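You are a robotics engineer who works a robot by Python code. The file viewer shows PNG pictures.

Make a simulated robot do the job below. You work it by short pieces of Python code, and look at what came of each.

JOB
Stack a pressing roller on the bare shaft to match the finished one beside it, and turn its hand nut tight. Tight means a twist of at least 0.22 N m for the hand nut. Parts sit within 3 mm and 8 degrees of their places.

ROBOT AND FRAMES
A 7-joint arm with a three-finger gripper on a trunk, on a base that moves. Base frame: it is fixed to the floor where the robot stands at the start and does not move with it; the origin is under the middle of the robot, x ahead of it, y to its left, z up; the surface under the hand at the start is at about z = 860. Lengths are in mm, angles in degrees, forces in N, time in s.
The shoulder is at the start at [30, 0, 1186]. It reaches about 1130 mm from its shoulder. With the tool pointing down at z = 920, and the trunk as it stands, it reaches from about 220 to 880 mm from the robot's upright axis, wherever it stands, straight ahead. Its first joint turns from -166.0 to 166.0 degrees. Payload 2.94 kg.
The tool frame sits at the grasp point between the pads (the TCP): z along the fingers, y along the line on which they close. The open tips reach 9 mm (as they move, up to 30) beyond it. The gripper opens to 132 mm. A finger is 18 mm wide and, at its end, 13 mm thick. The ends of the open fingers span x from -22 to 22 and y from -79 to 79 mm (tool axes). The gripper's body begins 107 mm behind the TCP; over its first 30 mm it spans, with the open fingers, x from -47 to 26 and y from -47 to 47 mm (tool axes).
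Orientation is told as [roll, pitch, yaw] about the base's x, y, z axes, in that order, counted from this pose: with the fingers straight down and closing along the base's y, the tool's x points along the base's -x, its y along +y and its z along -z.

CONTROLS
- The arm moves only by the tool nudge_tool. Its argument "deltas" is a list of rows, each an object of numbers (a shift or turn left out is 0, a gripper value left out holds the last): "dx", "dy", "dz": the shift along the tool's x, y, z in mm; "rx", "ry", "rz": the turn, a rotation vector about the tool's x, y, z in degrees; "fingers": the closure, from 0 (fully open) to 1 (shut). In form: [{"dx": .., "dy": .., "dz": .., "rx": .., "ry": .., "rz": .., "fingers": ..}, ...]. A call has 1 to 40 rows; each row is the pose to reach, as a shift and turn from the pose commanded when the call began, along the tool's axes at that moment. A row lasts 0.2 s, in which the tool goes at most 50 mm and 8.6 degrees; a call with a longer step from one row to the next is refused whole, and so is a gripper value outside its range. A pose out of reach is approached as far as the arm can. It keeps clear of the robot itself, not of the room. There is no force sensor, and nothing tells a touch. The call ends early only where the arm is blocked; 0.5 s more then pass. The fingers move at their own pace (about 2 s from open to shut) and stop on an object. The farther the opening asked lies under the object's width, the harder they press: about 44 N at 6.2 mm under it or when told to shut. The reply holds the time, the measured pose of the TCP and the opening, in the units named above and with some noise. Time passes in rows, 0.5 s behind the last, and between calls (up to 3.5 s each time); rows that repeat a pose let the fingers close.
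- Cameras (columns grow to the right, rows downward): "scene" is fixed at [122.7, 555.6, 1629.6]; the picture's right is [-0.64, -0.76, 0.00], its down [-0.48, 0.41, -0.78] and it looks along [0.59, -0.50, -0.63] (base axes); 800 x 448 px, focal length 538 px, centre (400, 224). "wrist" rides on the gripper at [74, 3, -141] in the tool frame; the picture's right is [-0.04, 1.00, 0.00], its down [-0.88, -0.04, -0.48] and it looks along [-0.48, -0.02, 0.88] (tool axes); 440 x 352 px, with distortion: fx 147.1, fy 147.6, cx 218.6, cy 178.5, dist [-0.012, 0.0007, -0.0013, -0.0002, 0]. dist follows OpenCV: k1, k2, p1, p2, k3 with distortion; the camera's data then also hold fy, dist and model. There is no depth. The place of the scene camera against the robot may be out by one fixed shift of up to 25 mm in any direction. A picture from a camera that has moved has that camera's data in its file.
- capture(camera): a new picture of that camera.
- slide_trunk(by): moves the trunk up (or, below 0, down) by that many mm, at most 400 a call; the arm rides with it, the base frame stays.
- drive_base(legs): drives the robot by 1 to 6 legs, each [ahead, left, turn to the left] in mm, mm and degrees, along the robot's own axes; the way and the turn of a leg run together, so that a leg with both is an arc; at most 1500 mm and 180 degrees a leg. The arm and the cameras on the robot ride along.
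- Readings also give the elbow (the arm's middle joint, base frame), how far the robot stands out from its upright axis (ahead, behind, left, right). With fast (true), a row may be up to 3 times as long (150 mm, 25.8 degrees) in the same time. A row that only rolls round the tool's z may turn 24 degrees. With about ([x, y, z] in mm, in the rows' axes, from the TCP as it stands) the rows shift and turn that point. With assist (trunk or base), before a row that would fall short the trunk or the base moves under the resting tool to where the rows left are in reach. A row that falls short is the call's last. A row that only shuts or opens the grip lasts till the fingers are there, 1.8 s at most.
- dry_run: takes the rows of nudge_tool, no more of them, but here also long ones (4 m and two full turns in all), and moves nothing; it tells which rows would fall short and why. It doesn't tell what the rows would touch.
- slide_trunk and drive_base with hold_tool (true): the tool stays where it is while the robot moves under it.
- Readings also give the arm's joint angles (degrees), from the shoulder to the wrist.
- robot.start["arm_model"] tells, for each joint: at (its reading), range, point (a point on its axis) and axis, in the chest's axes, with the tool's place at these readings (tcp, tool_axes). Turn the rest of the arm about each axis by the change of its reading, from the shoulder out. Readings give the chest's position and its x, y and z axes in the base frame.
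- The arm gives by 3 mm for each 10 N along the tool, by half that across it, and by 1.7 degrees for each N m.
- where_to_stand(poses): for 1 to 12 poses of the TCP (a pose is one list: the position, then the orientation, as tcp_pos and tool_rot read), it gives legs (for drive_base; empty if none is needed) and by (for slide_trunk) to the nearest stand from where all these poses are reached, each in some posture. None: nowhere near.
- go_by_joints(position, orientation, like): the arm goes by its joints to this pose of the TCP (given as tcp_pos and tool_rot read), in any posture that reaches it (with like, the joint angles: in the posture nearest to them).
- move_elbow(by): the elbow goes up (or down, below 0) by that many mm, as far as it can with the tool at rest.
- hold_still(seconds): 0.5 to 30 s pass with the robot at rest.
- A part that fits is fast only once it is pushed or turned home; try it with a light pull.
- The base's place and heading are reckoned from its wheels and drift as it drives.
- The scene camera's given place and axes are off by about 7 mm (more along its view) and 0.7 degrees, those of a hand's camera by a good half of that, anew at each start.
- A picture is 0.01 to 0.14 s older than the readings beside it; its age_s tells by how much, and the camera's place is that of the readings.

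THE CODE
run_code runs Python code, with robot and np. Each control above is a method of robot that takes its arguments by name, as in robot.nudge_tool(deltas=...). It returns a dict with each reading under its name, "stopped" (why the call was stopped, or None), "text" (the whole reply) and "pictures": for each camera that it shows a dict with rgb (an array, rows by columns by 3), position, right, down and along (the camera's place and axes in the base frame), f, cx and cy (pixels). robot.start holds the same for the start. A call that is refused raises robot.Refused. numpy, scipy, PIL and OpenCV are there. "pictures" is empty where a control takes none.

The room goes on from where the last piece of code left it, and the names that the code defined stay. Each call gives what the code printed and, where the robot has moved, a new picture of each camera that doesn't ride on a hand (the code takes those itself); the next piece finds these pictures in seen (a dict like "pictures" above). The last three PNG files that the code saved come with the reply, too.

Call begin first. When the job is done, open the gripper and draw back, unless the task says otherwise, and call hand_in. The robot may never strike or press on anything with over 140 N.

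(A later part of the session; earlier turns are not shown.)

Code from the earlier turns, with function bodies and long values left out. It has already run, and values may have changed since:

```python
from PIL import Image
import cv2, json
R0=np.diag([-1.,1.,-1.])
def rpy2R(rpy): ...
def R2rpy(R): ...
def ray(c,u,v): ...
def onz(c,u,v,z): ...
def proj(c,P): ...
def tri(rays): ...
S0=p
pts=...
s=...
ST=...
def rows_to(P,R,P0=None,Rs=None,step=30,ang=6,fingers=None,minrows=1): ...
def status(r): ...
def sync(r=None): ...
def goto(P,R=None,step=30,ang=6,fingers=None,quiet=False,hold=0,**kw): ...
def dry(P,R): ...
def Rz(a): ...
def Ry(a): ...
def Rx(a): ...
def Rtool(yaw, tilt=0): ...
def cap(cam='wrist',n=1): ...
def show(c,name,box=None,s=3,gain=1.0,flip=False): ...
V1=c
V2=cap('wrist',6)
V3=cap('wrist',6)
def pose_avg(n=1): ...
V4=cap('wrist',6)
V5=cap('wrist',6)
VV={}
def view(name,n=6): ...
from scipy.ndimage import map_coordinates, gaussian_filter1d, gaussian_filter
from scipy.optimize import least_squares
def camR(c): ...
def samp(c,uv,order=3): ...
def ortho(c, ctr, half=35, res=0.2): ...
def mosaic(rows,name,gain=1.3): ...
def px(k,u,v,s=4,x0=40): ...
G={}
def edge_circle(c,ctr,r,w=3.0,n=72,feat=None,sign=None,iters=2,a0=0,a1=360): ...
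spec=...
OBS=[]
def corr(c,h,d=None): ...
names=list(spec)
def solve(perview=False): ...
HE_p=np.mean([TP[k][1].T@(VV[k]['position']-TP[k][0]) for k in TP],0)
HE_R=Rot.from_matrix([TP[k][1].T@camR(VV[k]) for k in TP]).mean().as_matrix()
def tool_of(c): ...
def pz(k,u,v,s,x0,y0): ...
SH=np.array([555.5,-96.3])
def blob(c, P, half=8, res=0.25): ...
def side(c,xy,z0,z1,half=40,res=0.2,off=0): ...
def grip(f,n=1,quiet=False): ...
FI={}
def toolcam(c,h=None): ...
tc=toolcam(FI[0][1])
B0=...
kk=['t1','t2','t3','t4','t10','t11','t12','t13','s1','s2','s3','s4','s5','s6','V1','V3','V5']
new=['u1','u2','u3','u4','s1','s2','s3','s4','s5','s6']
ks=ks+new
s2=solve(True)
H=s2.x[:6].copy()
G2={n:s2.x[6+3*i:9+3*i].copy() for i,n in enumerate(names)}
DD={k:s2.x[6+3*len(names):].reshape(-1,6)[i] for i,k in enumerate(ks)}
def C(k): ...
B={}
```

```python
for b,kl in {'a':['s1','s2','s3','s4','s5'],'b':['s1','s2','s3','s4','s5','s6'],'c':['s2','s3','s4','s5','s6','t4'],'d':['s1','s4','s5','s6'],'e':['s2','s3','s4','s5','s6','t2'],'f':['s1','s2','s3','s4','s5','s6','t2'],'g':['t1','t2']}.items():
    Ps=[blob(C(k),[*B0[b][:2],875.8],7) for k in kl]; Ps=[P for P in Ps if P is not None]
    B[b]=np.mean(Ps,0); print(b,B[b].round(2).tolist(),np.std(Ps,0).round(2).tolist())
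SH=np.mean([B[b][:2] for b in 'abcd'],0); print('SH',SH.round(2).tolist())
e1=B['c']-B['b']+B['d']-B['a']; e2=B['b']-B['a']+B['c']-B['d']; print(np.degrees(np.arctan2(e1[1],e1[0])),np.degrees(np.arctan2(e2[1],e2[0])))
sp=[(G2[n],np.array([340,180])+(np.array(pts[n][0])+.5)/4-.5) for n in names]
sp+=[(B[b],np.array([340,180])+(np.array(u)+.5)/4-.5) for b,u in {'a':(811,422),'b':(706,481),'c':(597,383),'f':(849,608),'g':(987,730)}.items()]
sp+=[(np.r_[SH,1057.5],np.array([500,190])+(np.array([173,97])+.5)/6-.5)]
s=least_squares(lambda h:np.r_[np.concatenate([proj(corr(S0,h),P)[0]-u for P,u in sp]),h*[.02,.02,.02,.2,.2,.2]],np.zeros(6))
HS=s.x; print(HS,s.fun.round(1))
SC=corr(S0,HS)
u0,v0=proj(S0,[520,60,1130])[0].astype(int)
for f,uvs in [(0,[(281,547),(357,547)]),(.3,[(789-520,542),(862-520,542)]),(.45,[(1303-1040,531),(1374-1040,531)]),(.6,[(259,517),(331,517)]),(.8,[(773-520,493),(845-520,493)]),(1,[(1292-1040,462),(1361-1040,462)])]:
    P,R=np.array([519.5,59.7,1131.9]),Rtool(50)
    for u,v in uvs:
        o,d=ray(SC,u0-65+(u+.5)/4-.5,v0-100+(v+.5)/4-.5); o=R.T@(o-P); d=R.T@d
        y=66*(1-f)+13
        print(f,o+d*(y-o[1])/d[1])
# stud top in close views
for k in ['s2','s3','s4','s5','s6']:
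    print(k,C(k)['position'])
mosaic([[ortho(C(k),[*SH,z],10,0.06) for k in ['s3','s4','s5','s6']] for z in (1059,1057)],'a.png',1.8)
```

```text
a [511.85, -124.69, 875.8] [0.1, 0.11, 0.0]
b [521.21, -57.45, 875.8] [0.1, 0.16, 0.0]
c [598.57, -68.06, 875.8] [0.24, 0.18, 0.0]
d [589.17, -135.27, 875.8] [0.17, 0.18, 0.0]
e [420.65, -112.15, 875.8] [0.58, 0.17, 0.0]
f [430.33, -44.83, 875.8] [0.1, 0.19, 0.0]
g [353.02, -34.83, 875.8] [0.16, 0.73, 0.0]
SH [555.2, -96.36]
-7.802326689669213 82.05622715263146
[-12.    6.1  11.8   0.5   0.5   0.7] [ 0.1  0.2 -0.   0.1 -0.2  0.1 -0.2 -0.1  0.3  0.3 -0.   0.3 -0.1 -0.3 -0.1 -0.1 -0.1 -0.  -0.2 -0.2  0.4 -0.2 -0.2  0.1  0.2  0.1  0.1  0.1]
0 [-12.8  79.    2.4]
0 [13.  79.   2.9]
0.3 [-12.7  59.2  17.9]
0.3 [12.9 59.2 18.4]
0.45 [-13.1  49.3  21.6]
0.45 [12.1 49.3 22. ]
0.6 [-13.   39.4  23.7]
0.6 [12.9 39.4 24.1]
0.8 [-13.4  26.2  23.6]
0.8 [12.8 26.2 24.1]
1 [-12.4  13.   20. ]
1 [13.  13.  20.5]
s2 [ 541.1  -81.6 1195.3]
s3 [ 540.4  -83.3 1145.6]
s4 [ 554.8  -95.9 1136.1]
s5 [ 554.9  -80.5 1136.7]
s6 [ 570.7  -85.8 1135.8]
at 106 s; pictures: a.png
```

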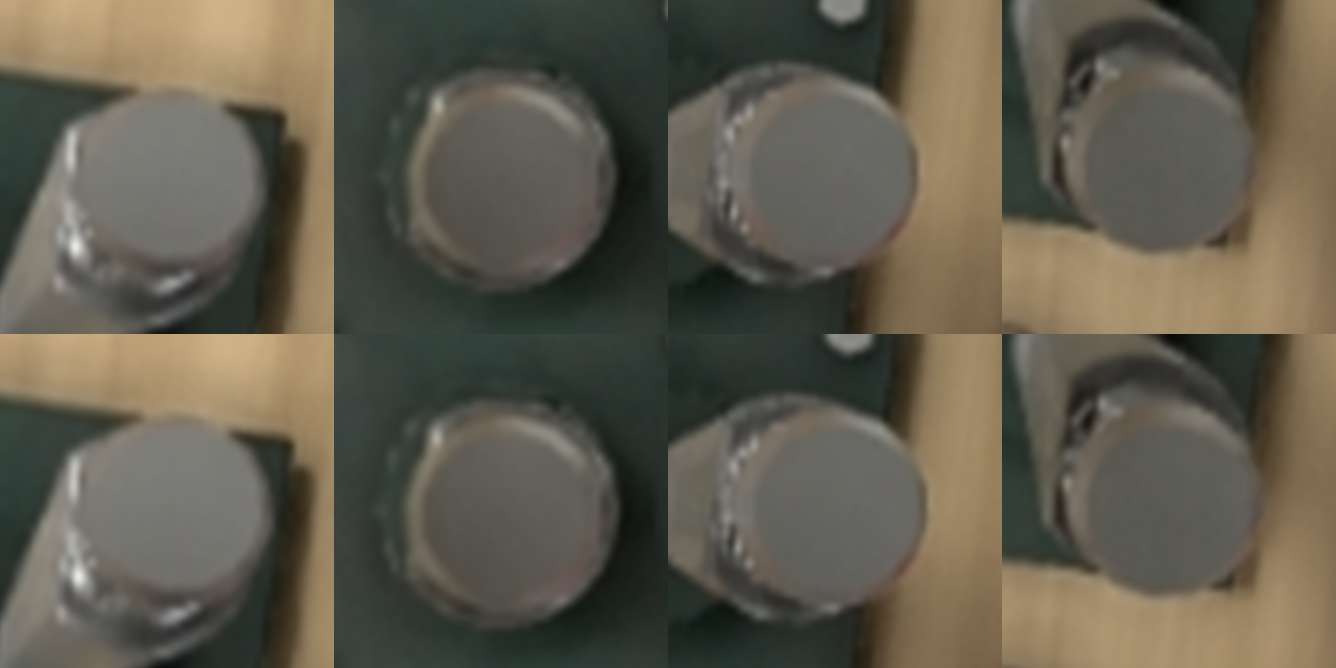

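```python
def bore_edges(c,ctr,r0=4,r1=11.5,n=90,feat=None):
    ang=np.radians(np.arange(n)*360/n); rr=np.arange(r0,r1,0.1)
    P=np.stack([ctr[0]+np.outer(np.cos(ang),rr),ctr[1]+np.outer(np.sin(ang),rr),np.full((n,len(rr)),ctr[2])],2)
    uv=proj(c,P.reshape(-1,3)); Hh,W=c['rgb'].shape[:2]
    if (uv<2).any() or (uv[:,0]>W-3).any() or (uv[:,1]>Hh-3).any(): return None
    f=samp(c,uv).reshape(n,len(rr),3)@np.array(feat if feat is not None else [1/3,1/3,1/3])
    g=gaussian_filter1d(f,3,axis=1,order=1,mode='nearest')*10
    j=g.argmax(1); return P[np.arange(n),j][:,:2],g.max(1)
def fitD(c,ctr,a0=None,flat=True,feat=None,fix=None):
    ctr=np.array(ctr,float).copy()
    for it in range(3):
        be=bore_edges(c,ctr,feat=feat)
        if be is None: return None
        E,st=be; wt=np.sqrt(np.clip(st/np.percentile(st,75),0,1))
        def f(q):
            d=E-q[:2]; r=np.hypot(*d.T)-q[2]
            if flat: r=np.maximum(r,d@[np.cos(np.radians(q[4])),np.sin(np.radians(q[4]))]-q[3])
            return np.r_[r*wt,0.3*(q[2]-q[3]-2)]
        best=min((least_squares(f,[*ctr[:2],8.3,6.3,a],loss='soft_l1',f_scale=0.2) for a in ([a0] if a0 is not None else range(0,360,45) if flat else [0])),key=lambda s:s.cost)
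        ctr[:2]=best.x[:2]; a0=best.x[4]
    return best.x,np.std(best.fun)
G2['gear']=np.r_[tri([ray(C(k),*proj(VV[k],G['gear'][0])[0]) for k in ['t3','t7','t12','t13']])[0][:2],878]
G2['brass']=np.r_[tri([ray(C(k),*proj(VV[k],G['brass'][0])[0]) for k in ['t4','t7','t12','t5']])[0][:2],874]
print(G2)
for n,kl in {'gear':['t3','t6','t7','t11','t13','t10','u2','u3','u4'],'black':['t4','t5','t6','t7','t9','t12','u1','u2'],'orange':['t2','t8','t10','t11','u4'],'brass':['t4','t5','t6','t8','s2','s3','s4','s5','s6'],'bear':['t4','t5','t9','t12'],'long':['t3','t7','t11','t12'],'short':['t2','t8','t10']}.items():
    for k in kl:
        o=fitD(C(k),G2[n],flat=n in('gear','black','orange','brass'))
        if o: print(n,k,o[0].round(2).tolist(),round(o[1],2))
```

```text
{'orange': array([408.1,  53.1, 882. ]), 'black': array([645.1, 137.8, 882. ]), 'long': array([574.4, 172. , 902. ]), 'short': array([412.4, 146.3, 873.9]), 'bear': array([723.3, 141.3, 873.7]), 'gear': array([521.8,  78.5, 878. ]), 'brass': array([635. ,  -1.7, 874. ])}
gear t3 [524.08, 80.58, 7.88, 6.04, 51.45] 0.09
gear t6 [524.18, 80.24, 7.87, 6.17, 54.15] 0.19
gear t7 [524.24, 80.54, 7.99, 5.9, 53.77] 0.23
gear t11 [523.57, 80.72, 7.73, 5.95, 54.16] 0.18
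gear t13 [523.51, 80.54, 7.91, 6.02, 53.12] 0.15
gear t10 [523.59, 80.54, 7.72, 5.9, 55.45] 0.2
gear u2 [523.97, 81.63, 8.06, 6.08, 54.81] 0.07
gear u3 [524.37, 81.78, 8.04, 6.09, 52.7] 0.07
gear u4 [523.96, 80.54, 7.69, 5.91, 54.73] 0.23
black t4 [645.15, 137.72, 7.99, 6.03, -13.82] 0.12
black t5 [644.97, 137.8, 8.06, 6.36, 350.62] 0.13
black t6 [645.2, 137.66, 7.75, 5.87, 348.34] 0.12
black t7 [645.2, 137.75, 7.94, 5.94, 347.71] 0.13
black t9 [645.2, 137.68, 7.98, 5.83, 350.44] 0.11
black t12 [645.2, 137.84, 7.97, 6.08, 346.84] 0.15
black u1 [645.05, 137.86, 8.01, 6.38, -11.67] 0.07
black u2 [645.23, 137.87, 8.08, 6.23, -9.99] 0.09
orange t2 [409.02, 53.47, 7.23, 4.48, 259.71] 0.37
orange t8 [407.89, 53.15, 8.06, 6.08, 163.8] 0.57
orange t10 [408.06, 52.97, 8.12, 6.1, 164.38] 0.1
orange t11 [408.07, 53.07, 8.08, 6.29, 162.24] 0.1
orange u4 [407.94, 52.97, 8.14, 6.06, 162.22] 0.14
brass t4 [633.87, 0.7, 8.16, 6.21, 143.96] 0.09
brass t5 [633.98, 0.44, 8.21, 6.33, 144.72] 0.08
brass t6 [634.04, 0.98, 8.07, 6.32, 143.56] 0.1
brass t8 [633.7, 1.09, 8.16, 6.21, 143.85] 0.07
brass s2 [633.74, 1.34, 7.92, 5.93, 143.87] 0.19
brass s3 [633.69, 0.66, 7.85, 6.06, 141.45] 0.16
brass s4 [633.61, 1.03, 7.88, 5.9, 144.54] 0.14
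brass s5 [633.86, 1.07, 7.86, 6.13, 142.36] 0.15
brass s6 [633.68, 1.13, 7.88, 5.85, 143.69] 0.13
bear t4 [723.04, 141.16, 8.01, 6.01, 0.0] 0.09
bear t5 [723.22, 141.17, 8.15, 6.15, 0.0] 0.14
bear t9 [723.28, 141.19, 8.07, 6.07, 0.0] 0.14
bear t12 [723.34, 141.24, 8.15, 6.15, 0.0] 0.12
long t3 [574.37, 172.07, 8.02, 6.02, 0.0] 0.12
long t7 [574.45, 172.1, 7.95, 5.95, 0.0] 0.18
long t11 [574.43, 172.0, 8.07, 6.07, 0.0] 0.1
long t12 [574.41, 171.95, 8.15, 6.15, 0.0] 0.09
short t2 [412.4, 146.38, 8.09, 6.09, 0.0] 0.13
short t8 [412.26, 146.33, 7.95, 5.95, 0.0] 0.15
short t10 [412.29, 146.4, 8.06, 6.06, 0.0] 0.14
at 106 s; pictures: none, as the robot has not moved
```

```python
G2['gear']=np.array([524.0,80.55,878.]); G2['brass']=np.array([633.8,1.0,874.])
ONTABLE=set(['orange','black','long','short','bear'])
RAD={'orange':17.1,'black':17.2,'long':14.05,'short':14.15,'bear':16.7}
def true_tool(cc):
    # tool pose from a corrected camera
    tc=toolcam(cc); R=camR(cc)@camR(tc).T; return cc['position']-R@tc['position'],R
def locate(c,bolts='',circles=(),verbose=True):
    cc=corr(c,H); obs=[]
    for n in circles:
        rad,feat,sg,w=spec[n]
        e=edge_circle(cc,G2[n],RAD[n],3,72,feat,sg,2)
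        if e and e['inl']>0.85 and e['rms']<0.25: obs.append((n,G2[n],e['cuv']))
    for b in bolts:
        P=blob(cc,B[b],7)
        if P is not None and np.linalg.norm(P-B[b])<3: obs.append((b,B[b],proj(cc,P)[0]))
    def f(d):
        c2=corr(c,H,d); return np.r_[np.concatenate([(proj(c2,P)[0]-u)/0.06 for _,P,u in obs]) if obs else [],d[:3]/0.55,d[3:]/0.035]
    s=least_squares(f,np.zeros(6),loss='soft_l1',f_scale=2)
    cc=corr(c,H,s.x); P,R=true_tool(cc)
    if verbose: print('loc',[o[0] for o in obs],'res',np.abs(s.fun[:-6]).max().round(1) if obs else None,'d',s.x[:3].round(2).tolist(),'TCP',P.round(2).tolist(),'rpy',R2rpy(R).round(2).tolist(),'-cmd',(P-ST['P']).round(2).tolist())
    return cc,P,R
def look(bolts='',circles=(),n=4,verbose=True):
    c=cap('wrist',n); return (c,)+locate(c,bolts,circles,verbose)
goto([723,141,980],Rtool(0),fingers=0.53)
goto([723,141,920],hold=3)
c,cc,P,R=look('',['bear','black','long'])
show(c,'a.png',(100,60,340,260),5,1.3)
```

```text
t 107.9 tcp [722.9, 141.5, 982.7] rot [0.4, 0.0, 0.0] gap 61.7 J [-11.4, 25.0, 45.5, 48.5, 0.5, 60.7, 11.1] stop None
t 110.1 tcp [723.6, 141.2, 923.7] rot [0.4, -0.1, 0.0] gap 61.7 J [-11.3, 28.7, 47.0, 48.1, 0.5, 55.8, 11.0] stop None
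loc ['bear', 'black'] res 0.4 d [-0.36, 0.34, 0.56] TCP [723.85, 141.26, 923.33] rpy [0.37, -0.03, 0.05] -cmd [0.85, 0.26, 3.33]
at 110 s; pictures: scene, a.png
```

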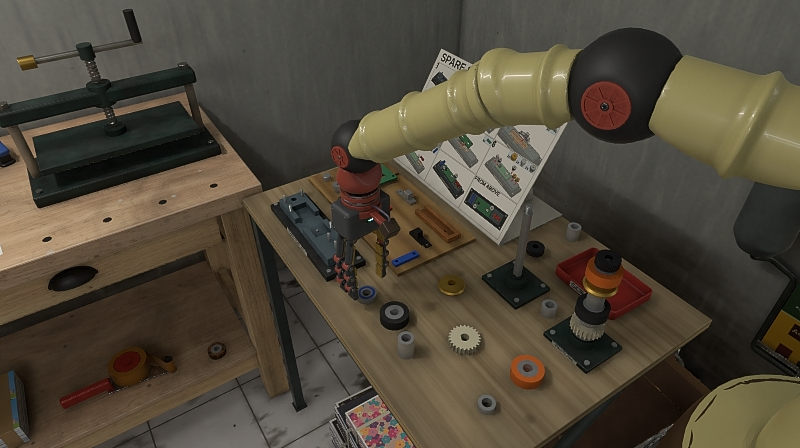

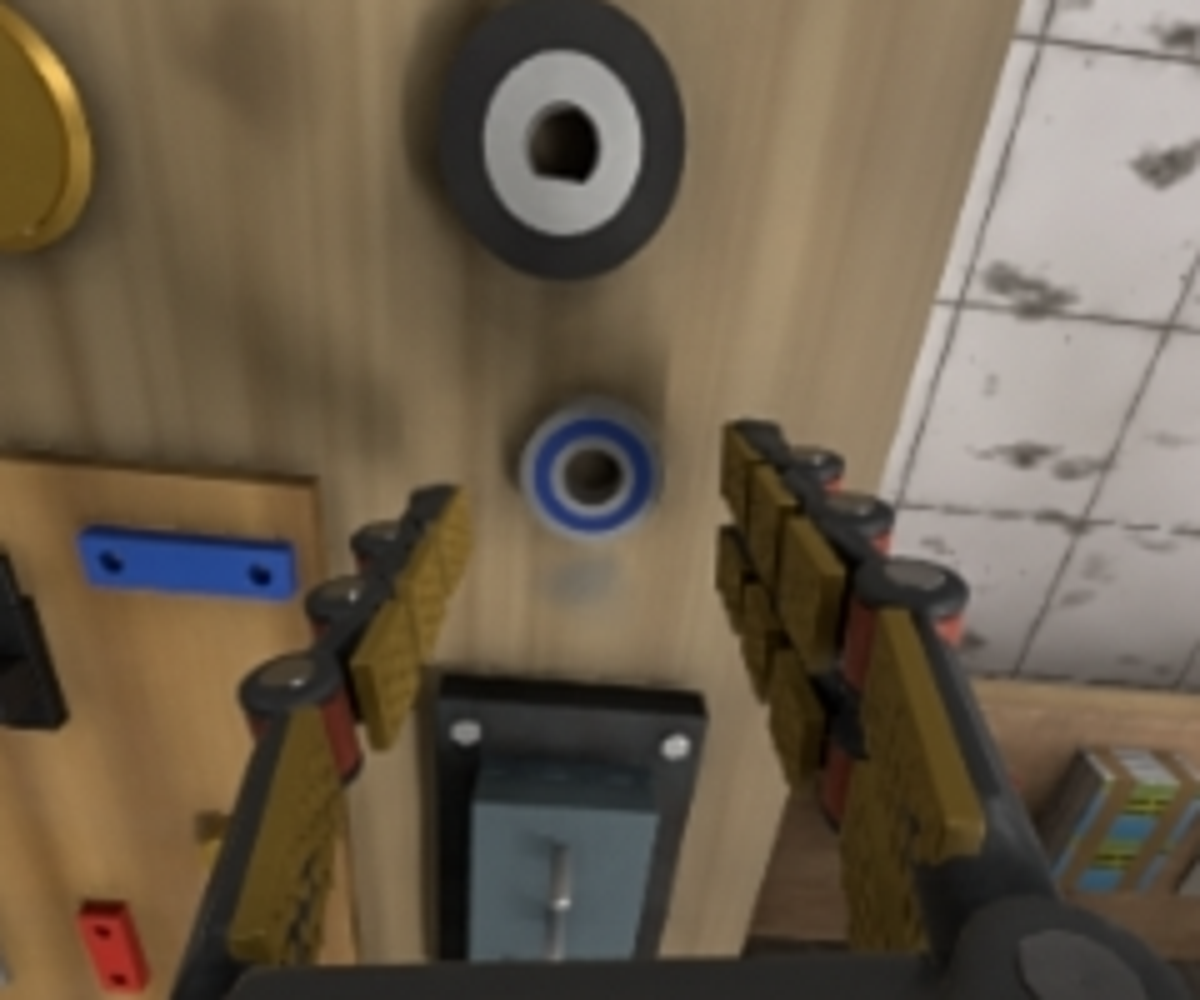

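```python
for z in (896,891,889,887,885.5):
    goto([722.6,141,z],hold=2,step=10,quiet=True)
    print(z,ST['last']['tcp_pos']); c,cc,P,R=look('',['bear','black'])
show(c,'a.png',(100,60,340,260),5,1.3)
sc=cap('scene',3); show(sc,'b.png',(320,240,420,330),9,1.5)
```

```text
896 [723.5, 141.3, 898.4]
loc ['bear', 'black'] res 0.8 d [-0.3, -0.36, 0.08] TCP [723.63, 141.83, 898.9] rpy [0.3, 0.09, 0.09] -cmd [1.03, 0.83, 2.9]
891 [721.7, 141.1, 893.6]
loc ['bear', 'black'] res 0.7 d [-0.45, 0.31, -0.51] TCP [723.18, 142.11, 894.17] rpy [0.28, 0.04, 0.06] -cmd [0.58, 1.11, 3.17]
889 [722.0, 141.3, 890.9]
loc ['bear', 'black'] res 1.6 d [0.94, -0.18, 0.67] TCP [722.59, 142.01, 891.6] rpy [0.32, 0.08, 0.04] -cmd [-0.01, 1.01, 2.6]
887 [723.0, 141.3, 888.6]
loc ['bear', 'black'] res 0.4 d [-0.01, -0.8, 1.2] TCP [722.47, 142.35, 889.45] rpy [0.31, 0.14, 0.11] -cmd [-0.13, 1.35, 2.45]
885.5 [723.4, 141.5, 888.2]
loc ['bear', 'black'] res 1.3 d [-0.14, -1.48, -0.61] TCP [722.79, 142.53, 889.42] rpy [0.23, 0.08, -0.07] -cmd [0.19, 1.53, 3.92]
at 115 s; pictures: scene, a.png, b.png
```

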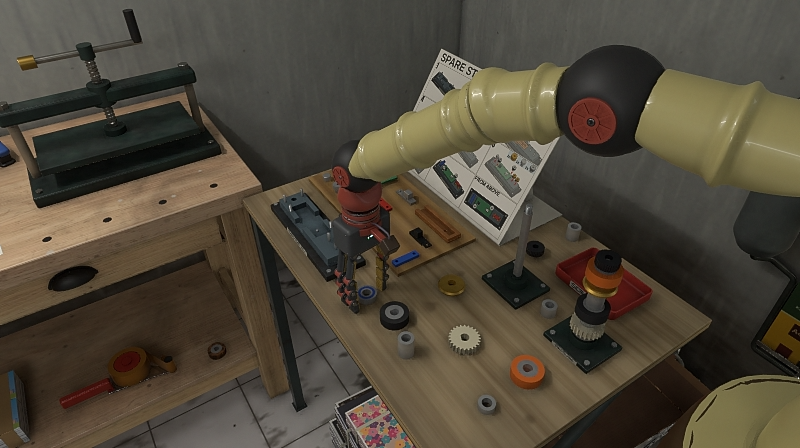

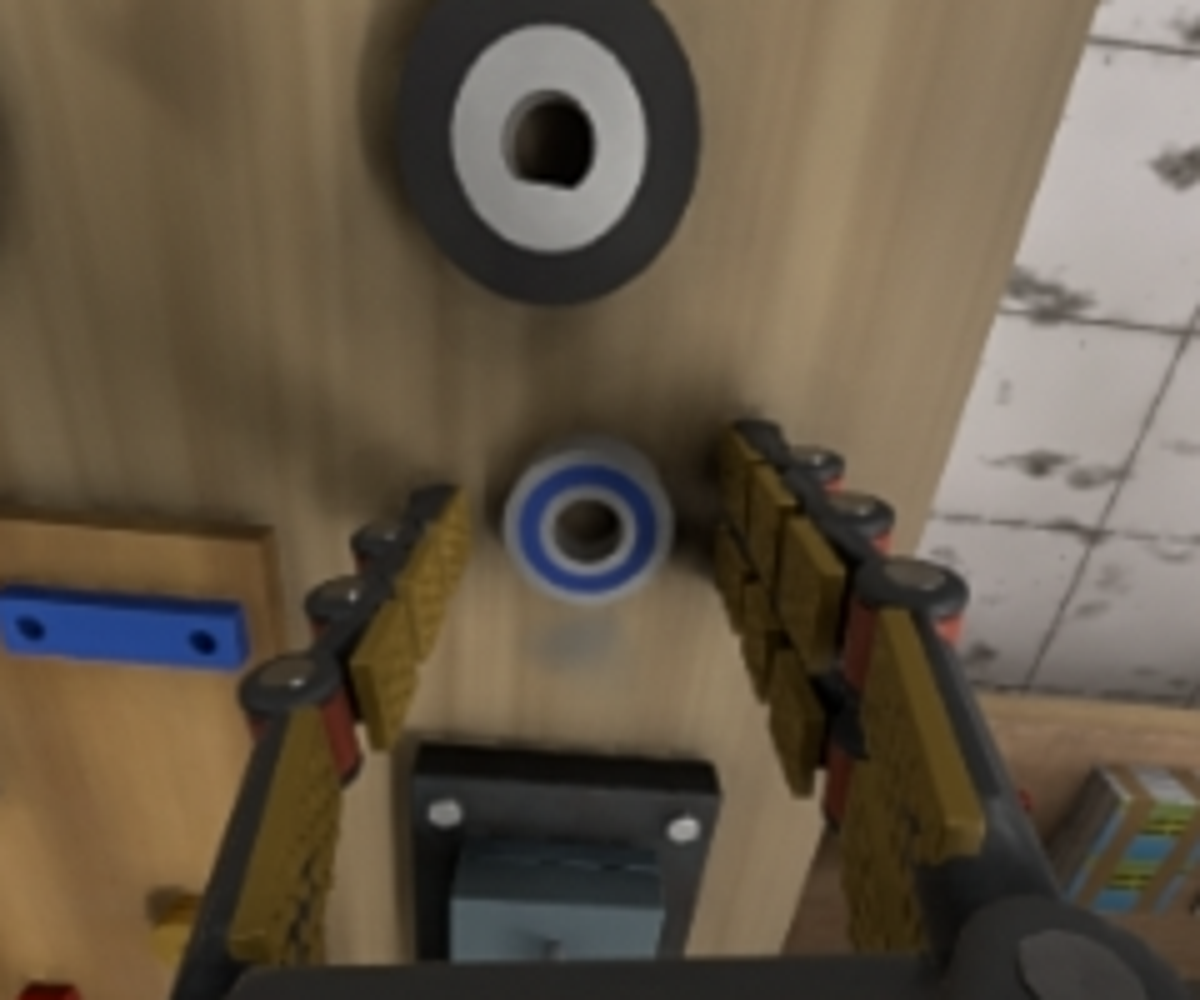

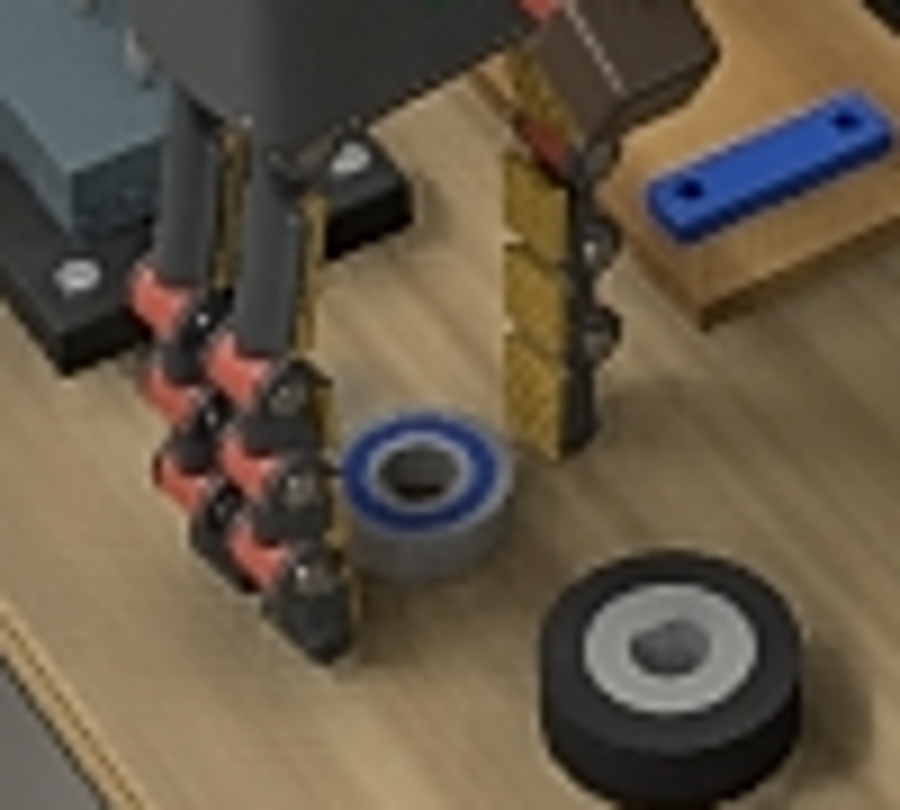

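```python
goto([722.8,140.3,884.3],hold=2,step=10,quiet=True)
print(ST['last']['tcp_pos']); c,cc,P,R=look('',['bear','black'])
```

```text
[723.5, 140.9, 888.1]
loc ['bear', 'black'] res 1.3 d [-0.07, -1.4, -0.74] TCP [722.87, 141.95, 889.15] rpy [0.17, 0.04, -0.08] -cmd [0.07, 1.65, 4.85]
at 115 s; pictures: scene
```

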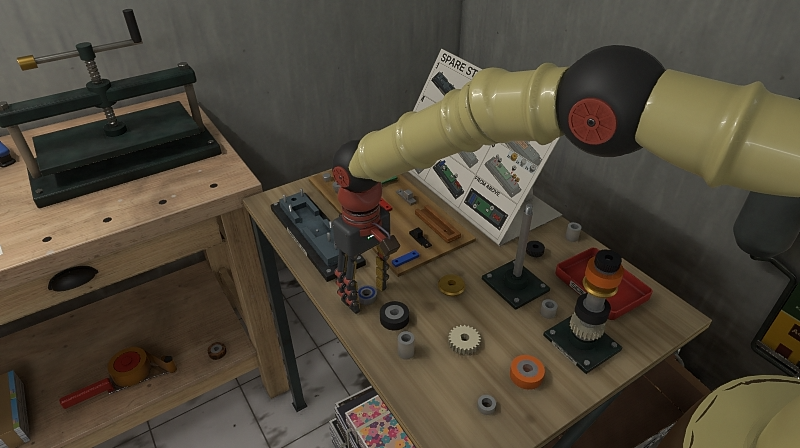

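```python
goto([722.8,140.3,889.3],hold=2,step=10,quiet=True)
c,cc,P,R=look('',['bear','black'])
grip(0.68,2)
c,cc,P,R=look('',['bear','black'])
grip(0.76,3)
c,cc,P,R=look('',['black'])
e=edge_circle(cc,G2['bear'],16.7,3,72,[1,0,-1],1,2); print(e['ctr'],e['r'],R.T@(e['ctr']-P))
hb=R.T@(e['ctr']-P)
goto([722.8,140.3,930],step=15,hold=1)
c2=cap('wrist',4)
show(c2,'a.png',(140,100,300,220),7,1.3)
```

```text
loc ['bear', 'black'] res 1.4 d [-0.16, -0.26, 0.4] TCP [722.76, 140.95, 891.26] rpy [0.27, 0.13, 0.0] -cmd [-0.04, 0.65, 1.96]
t 117.1 tcp [722.6, 140.8, 890.1] rot [0.3, 0.1, 0.0] gap 42.4 J [-11.3, 31.1, 47.5, 47.7, 0.5, 53.4, 11.0] stop None
loc ['bear', 'black'] res 1.3 d [0.04, 0.79, 0.68] TCP [723.13, 141.31, 891.48] rpy [0.25, 0.26, 0.04] -cmd [0.33, 1.01, 2.18]
t 118.7 tcp [723.0, 140.3, 891.3] rot [0.2, 0.2, 0.0] gap 38.7 J [-11.4, 31.2, 47.4, 47.6, 0.3, 53.5, 11.2] stop None
loc ['black'] res 0.1 d [-0.57, -1.07, 0.06] TCP [722.9, 141.53, 891.45] rpy [0.2, 0.35, 0.05] -cmd [0.1, 1.23, 2.15]
[723.  141.9 873.7] 16.32831154214789 [-0.2  0.3 17.7]
t 119.8 tcp [722.7, 141.0, 931.7] rot [0.1, 0.2, 0.0] gap 38.7 J [-11.4, 27.7, 46.4, 48.7, 0.2, 56.8, 11.2] stop None
at 120 s; pictures: scene, a.png
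```

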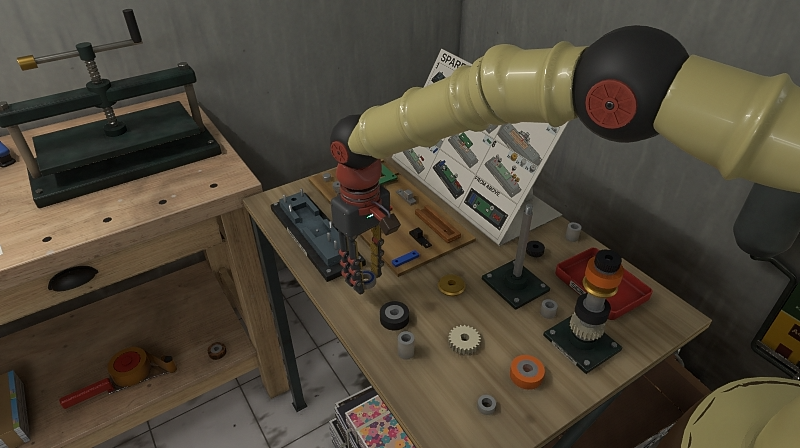

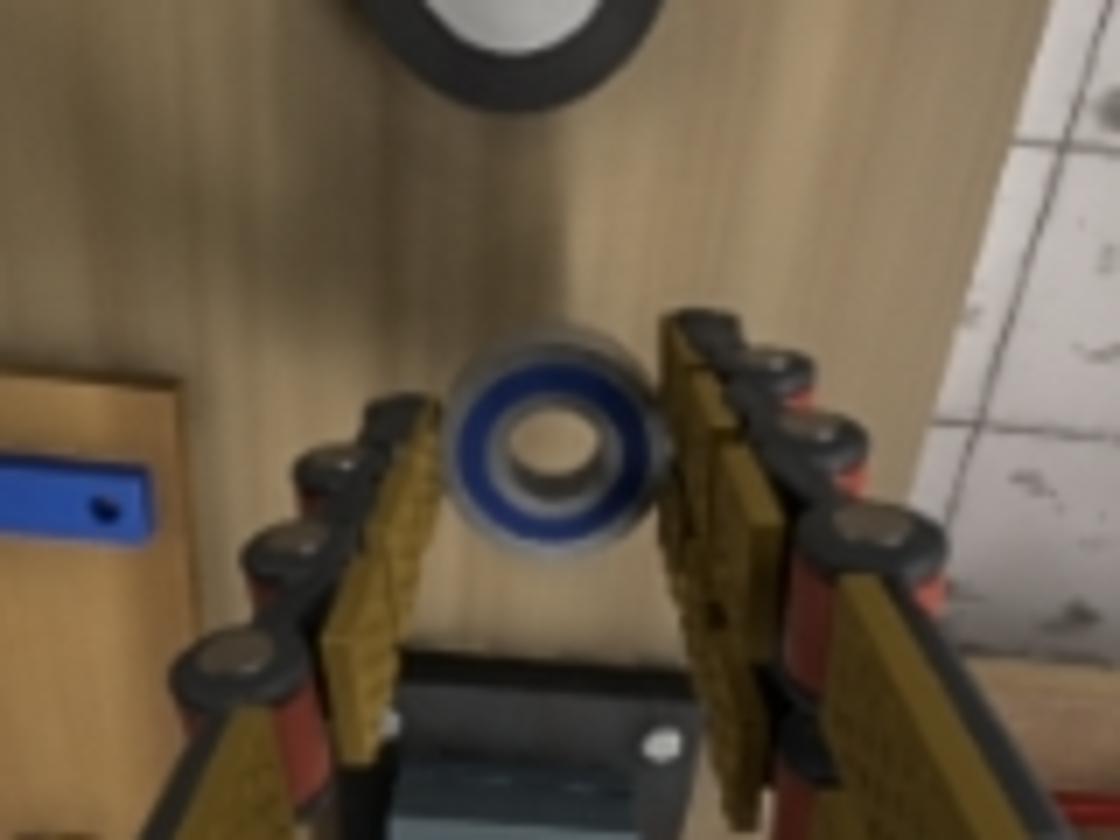

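```python
def handcam(c):
    # camera in a frame with the TCP at the origin and the tool down at yaw 0
    tc=toolcam(c); o=dict(tc)
    for k in ['position','right','down','along']: o[k]=R0@tc[k]
    return o
def inhand(c,hz,rad,feat,sg,h0=(0,0)):
    e=edge_circle(handcam(c),[-h0[0],h0[1],-hz],rad,2.5,72,feat,sg,3)
    return R0@e['ctr'],e['r'],e['inl'],e['rms']
print(inhand(c,17.7,16.5,[1,0,-1],1),inhand(c2,17.7,16.5,[1,0,-1],1))
PSI=82.1
goto([700,120,1130])
goto([555.2,-96.4,1130],Rtool(PSI))
goto([555.2,-96.4,1096],step=15,hold=3)
c,cc,P,R=look('ade')
ih=inhand(c,17.7,16.5,[1,0,-1],1); print(ih, 'part top',P+R@ih[0],'bottom',P+R@(ih[0]+[0,0,12]))
def mark(c,cc,name,Ps,box=(130,70,310,230),s=7,gain=1.4):
    im=np.array(show(c,name,box,s,gain))
    for Q in Ps:
        u,v=(proj(cc,Q)[0]-box[:2]+.5)*s-.5
        cv2.drawMarker(im,(int(round(u)),int(round(v))),(255,0,0),cv2.MARKER_CROSS,10,1)
    Image.fromarray(im).save(name)
mark(c,cc,'a.png',[B[b] for b in B]+[[*SH,1059.5]])
```

```text
(array([-0.2,  0.3, 17.7]), np.float64(16.35345436491832), np.float64(0.9861111111111112), np.float64(0.15633167156969588)) (array([-0.2,  0.3, 17.7]), np.float64(16.392397950108688), np.float64(0.9166666666666666), np.float64(0.1860229165291401))
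t 122.4 tcp [697.4, 119.4, 1132.4] rot [0.2, 0.2, 0.0] gap 38.7 J [-10.0, 15.3, 38.8, 53.2, 0.2, 72.4, 9.9] stop None
t 126.3 tcp [554.3, -96.8, 1131.2] rot [0.2, -0.1, 82.1] gap 38.7 J [10.7, -8.8, 47.2, 76.8, 0.2, 64.8, -93.0] stop None
t 127.6 tcp [553.9, -97.2, 1097.4] rot [0.2, -0.1, 82.1] gap 38.7 J [10.6, -7.9, 49.1, 77.9, 0.2, 60.9, -92.9] stop None
loc ['a', 'd', 'e'] res 1.0 d [0.9, 0.58, 0.91] TCP [554.14, -95.59, 1098.0] rpy [0.16, -0.04, 82.22] -cmd [-1.06, 0.81, 2.0]
(array([-0.1,  0.4, 17.7]), np.float64(16.226702796701122), np.float64(0.9583333333333334), np.float64(0.11376580678306498)) part top [ 553.7  -95.4 1080.3] bottom [ 553.7  -95.4 1068.3]
at 128 s; pictures: scene, a.png
```

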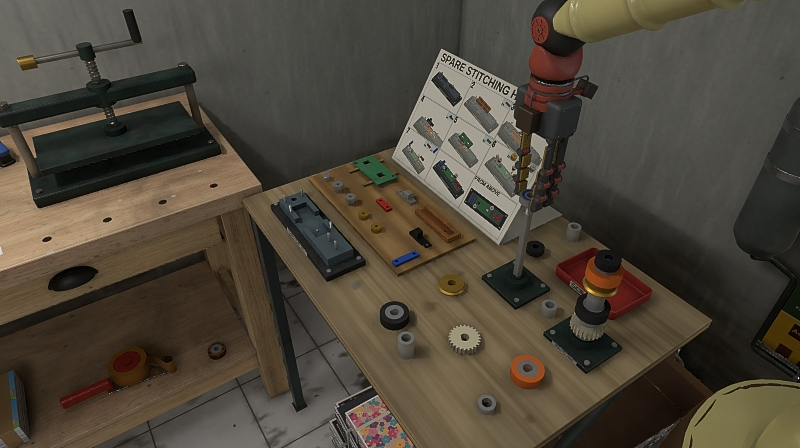

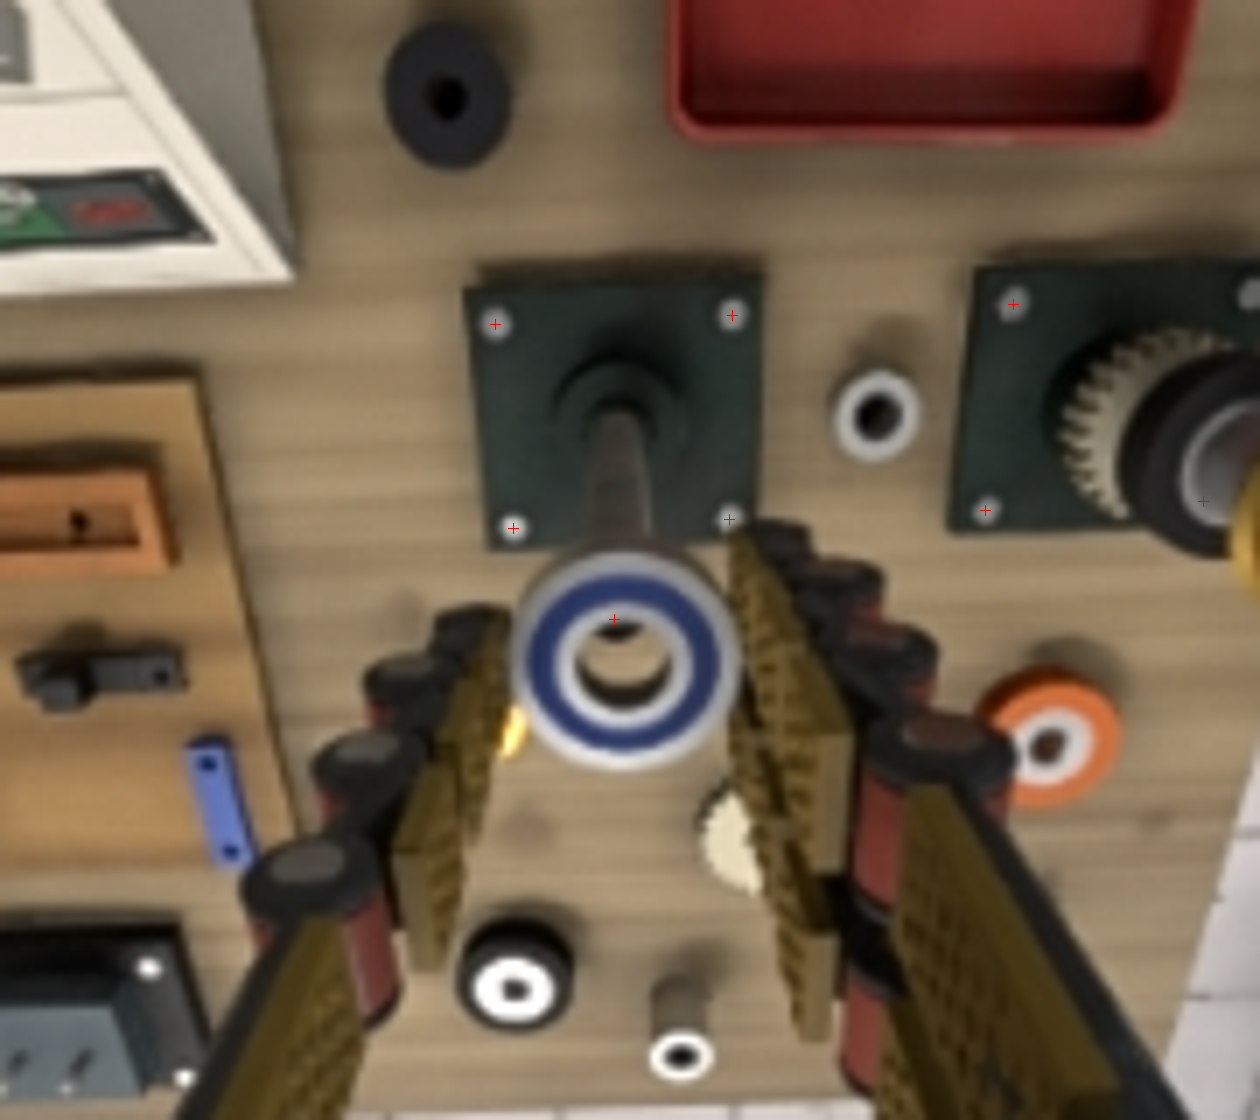

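```python
HELD={}
def state(bolts='acdef',verbose=True):
    c,cc,P,R=look(bolts,verbose=False)
    h=HELD['meas'](c) if HELD.get('meas') else HELD['h']
    bot=P+R@(h+[0,0,HELD['t']])
    if verbose: print('bottom err',(bot[:2]-SH).round(2).tolist(),'z',bot[2].round(1),'h',np.round(h,2).tolist(),'rpy',R2rpy(R).round(2).tolist(),'TCP-cmd',(P-ST['P']).round(1).tolist(),'gap',ST['last']['finger_gap'])
    HELD.update(c=c,cc=cc,P=P,R=R,bot=bot)
    return bot
def servo(z,tol=0.25,n=4,step=5,gain=0.9,bolts='acdef'):
    bot=HELD['bot']
    for i in range(n):
        d=np.r_[(SH-bot[:2])*gain,z-bot[2] if i==0 else 0]
        r=goto(ST['P']+d,step=step,hold=2,quiet=True)
        bot=state(bolts)
        if r['stopped'] or np.linalg.norm(bot[:2]-SH)<tol: break
    return bot
HELD.update(t=12,h=np.array([-0.15,0.35,17.7]),meas=lambda c:inhand(c,17.7,16.4,[1,0,-1],1)[0])
state()
servo(1063)
servo(1048)
mark(HELD['c'],HELD['cc'],'a.png',[B[b] for b in B]+[[*SH,1059.5]])
```

```text
bottom err [-1.43, 1.07] z 1068.0 h [-0.17, 0.34, 17.7] rpy [0.15, -0.04, 82.23] TCP-cmd [-1.0, 0.9, 1.7] gap 38.7
bottom err [-0.86, -0.77] z 1062.7 h [-0.17, 0.35, 17.7] rpy [0.12, -0.08, 82.24] TCP-cmd [-1.8, -0.0, 1.3] gap 38.7
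bottom err [1.4, 0.23] z 1062.4 h [-0.15, 0.4, 17.7] rpy [0.21, -0.11, 82.24] TCP-cmd [-0.2, 0.3, 1.1] gap 38.7
bottom err [-0.91, -0.05] z 1062.4 h [-0.16, 0.39, 17.7] rpy [0.14, -0.15, 82.21] TCP-cmd [-1.3, 0.2, 1.1] gap 38.7
bottom err [-0.17, -0.47] z 1062.6 h [-0.1, 0.4, 17.7] rpy [0.13, -0.11, 82.19] TCP-cmd [-1.4, -0.2, 1.3] gap 38.7
bottom err [-1.06, 0.17] z 1047.9 h [-0.12, 0.43, 17.7] rpy [0.2, -0.15, 82.21] TCP-cmd [-2.3, -0.1, 1.3] gap 38.7
bottom err [1.01, 0.19] z 1048.9 h [-0.13, 0.4, 17.7] rpy [0.2, -0.11, 82.22] TCP-cmd [-1.2, 0.1, 2.3] gap 38.7
bottom err [-0.39, 0.86] z 1048.3 h [-0.17, 0.38, 17.7] rpy [0.13, -0.12, 82.21] TCP-cmd [-1.8, 0.9, 1.6] gap 38.7
bottom err [0.57, -0.18] z 1048.5 h [-0.14, 0.32, 17.7] rpy [0.14, -0.07, 82.21] TCP-cmd [-1.2, 0.7, 1.8] gap 38.7
at 134 s; pictures: scene, a.png
```

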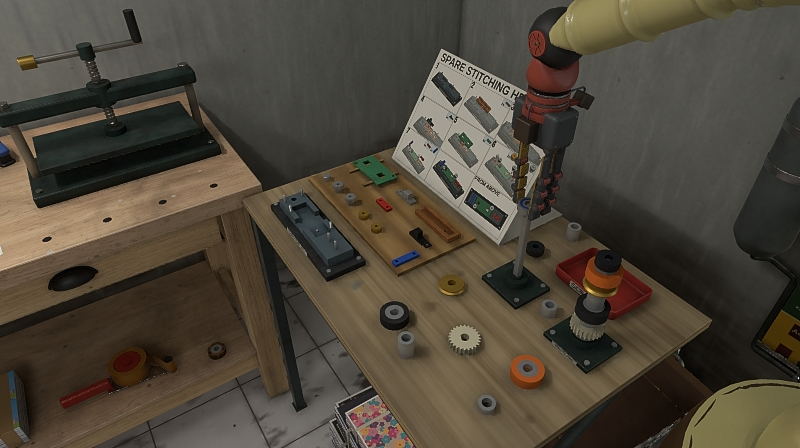

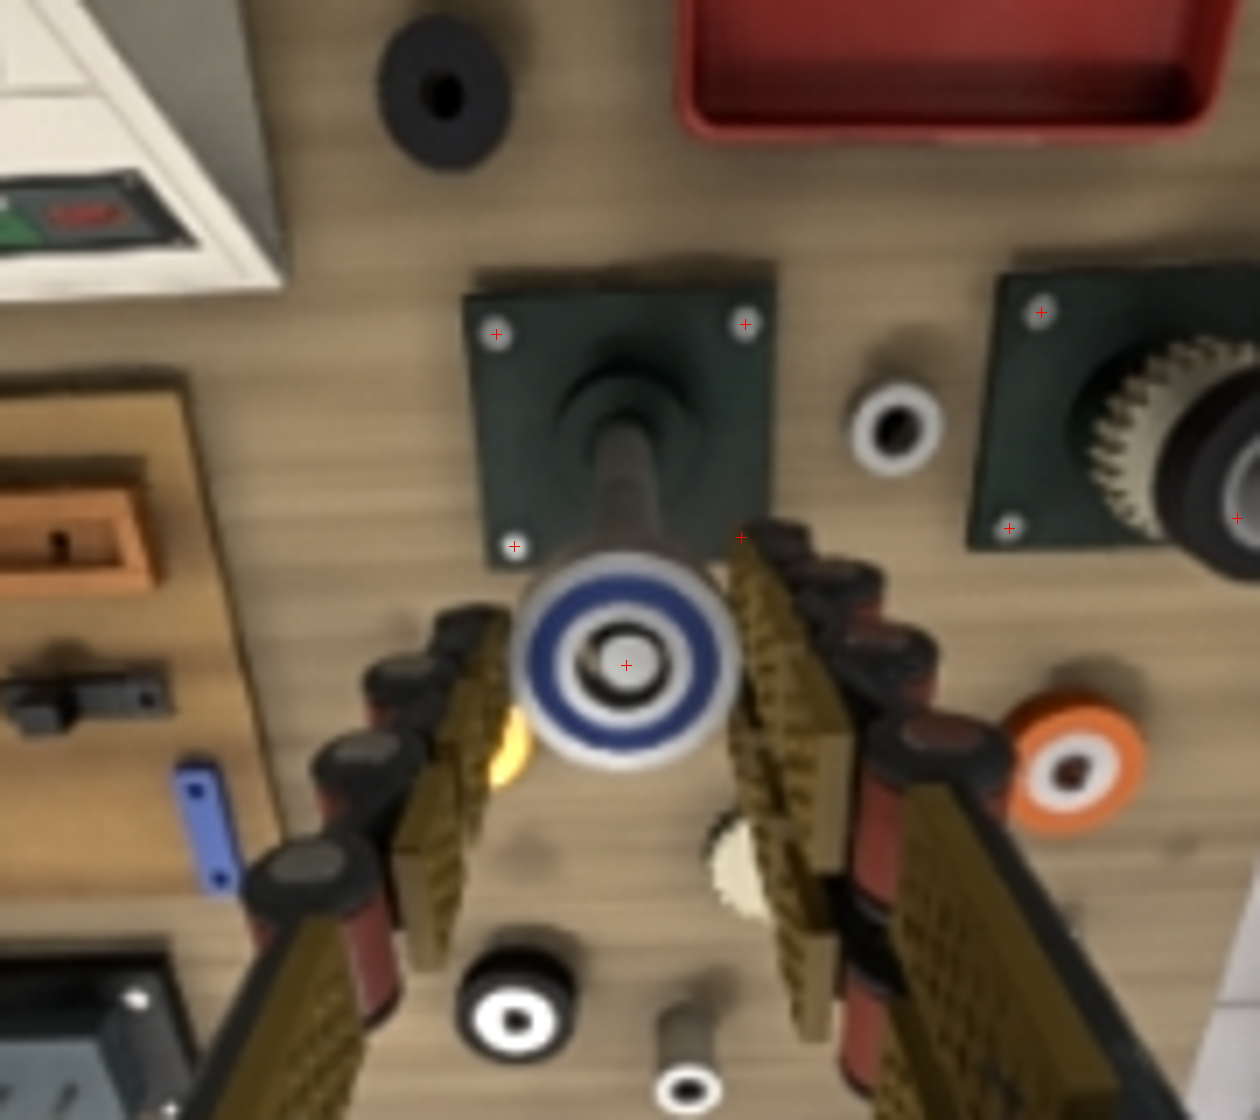

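```python
def down(dz,dxy=(0,0),step=2,bolts='acdef',hold=2):
    r=goto(ST['P']+[dxy[0],dxy[1],-dz],step=step,hold=hold,quiet=True); return state(bolts)
down(3,(-0.25,0))
down(3)
down(3)
```

```text
bottom err [0.15, 0.04] z 1045.2 h [-0.15, 0.38, 17.7] rpy [0.22, -0.12, 82.21] TCP-cmd [-1.3, 0.9, 1.5] gap 38.7
bottom err [-0.12, 0.02] z 1043.4 h [-0.12, 0.4, 17.7] rpy [0.17, -0.14, 82.19] TCP-cmd [-1.6, 0.9, 2.7] gap 38.7
bottom err [0.34, -0.18] z 1039.8 h [-0.13, 0.41, 17.7] rpy [0.26, -0.09, 82.21] TCP-cmd [-1.1, 0.7, 2.1] gap 38.7
at 137 s; pictures: scene
```

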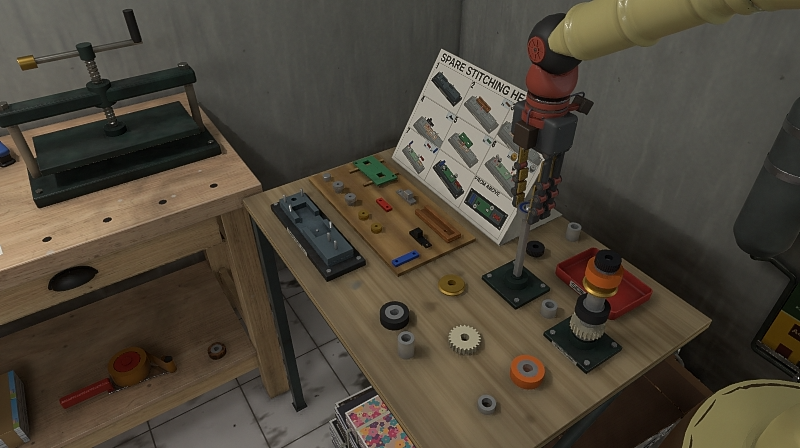

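```python
def safe_meas(fn):
    def g(c):
        try:
            h=fn(c); HELD['h']=h
        except Exception as ex: print('  (no in-hand fit)')
        return HELD['h']
    return g
HELD['meas']=safe_meas(HELD['meas'])
def slide(zbot,bolts='adef',seg=20):
    while HELD['bot'][2]-zbot>1:
        dz=min(seg,HELD['bot'][2]-zbot); z0=HELD['bot'][2]; h0=np.array(HELD['h']).copy()
        down(dz,(SH-HELD['bot'][:2])*0.5,step=4,bolts=bolts,hold=1)
        if ST['last']['stopped'] or z0-HELD['bot'][2]<dz-2.5 or np.linalg.norm(HELD['h']-h0)>0.8:
            print('resistance?'); return False
    return True
slide(929)
print(HELD['P'])
mark(HELD['c'],HELD['cc'],'a.png',[B[b] for b in B]+[[*SH,1059.5]],box=(100,60,340,300),s=5)
sc=cap('scene',3); show(sc,'b.png',(460,150,590,320),6,1.5)
```

```text
bottom err [-0.28, 0.33] z 1018.6 h [-0.19, 0.43, 17.7] rpy [0.16, -0.05, 82.23] TCP-cmd [-1.6, 1.1, 1.0] gap 38.7
bottom err [-0.15, -0.33] z 999.6 h [-0.07, 0.44, 17.7] rpy [0.2, -0.18, 82.21] TCP-cmd [-1.5, 0.6, 1.9] gap 38.7
bottom err [0.07, -0.18] z 979.2 h [-0.1, 0.46, 17.7] rpy [0.2, -0.08, 82.21] TCP-cmd [-1.4, 0.6, 1.5] gap 38.7
bottom err [0.17, -0.1] z 958.7 h [-0.12, 0.4, 17.7] rpy [0.15, -0.14, 82.23] TCP-cmd [-1.3, 0.6, 1.1] gap 38.7
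bottom err [0.08, -0.32] z 939.6 h [-0.15, 0.43, 17.7] rpy [0.29, -0.14, 82.23] TCP-cmd [-1.2, 0.3, 2.0] gap 38.7
bottom err [0.21, -0.18] z 929.1 h [-0.25, 0.38, 17.7] rpy [0.31, -0.17, 82.24] TCP-cmd [-1.1, 0.2, 2.1] gap 38.7
[555.9 -96.9 958.8]
at 146 s; pictures: scene, a.png, b.png
```

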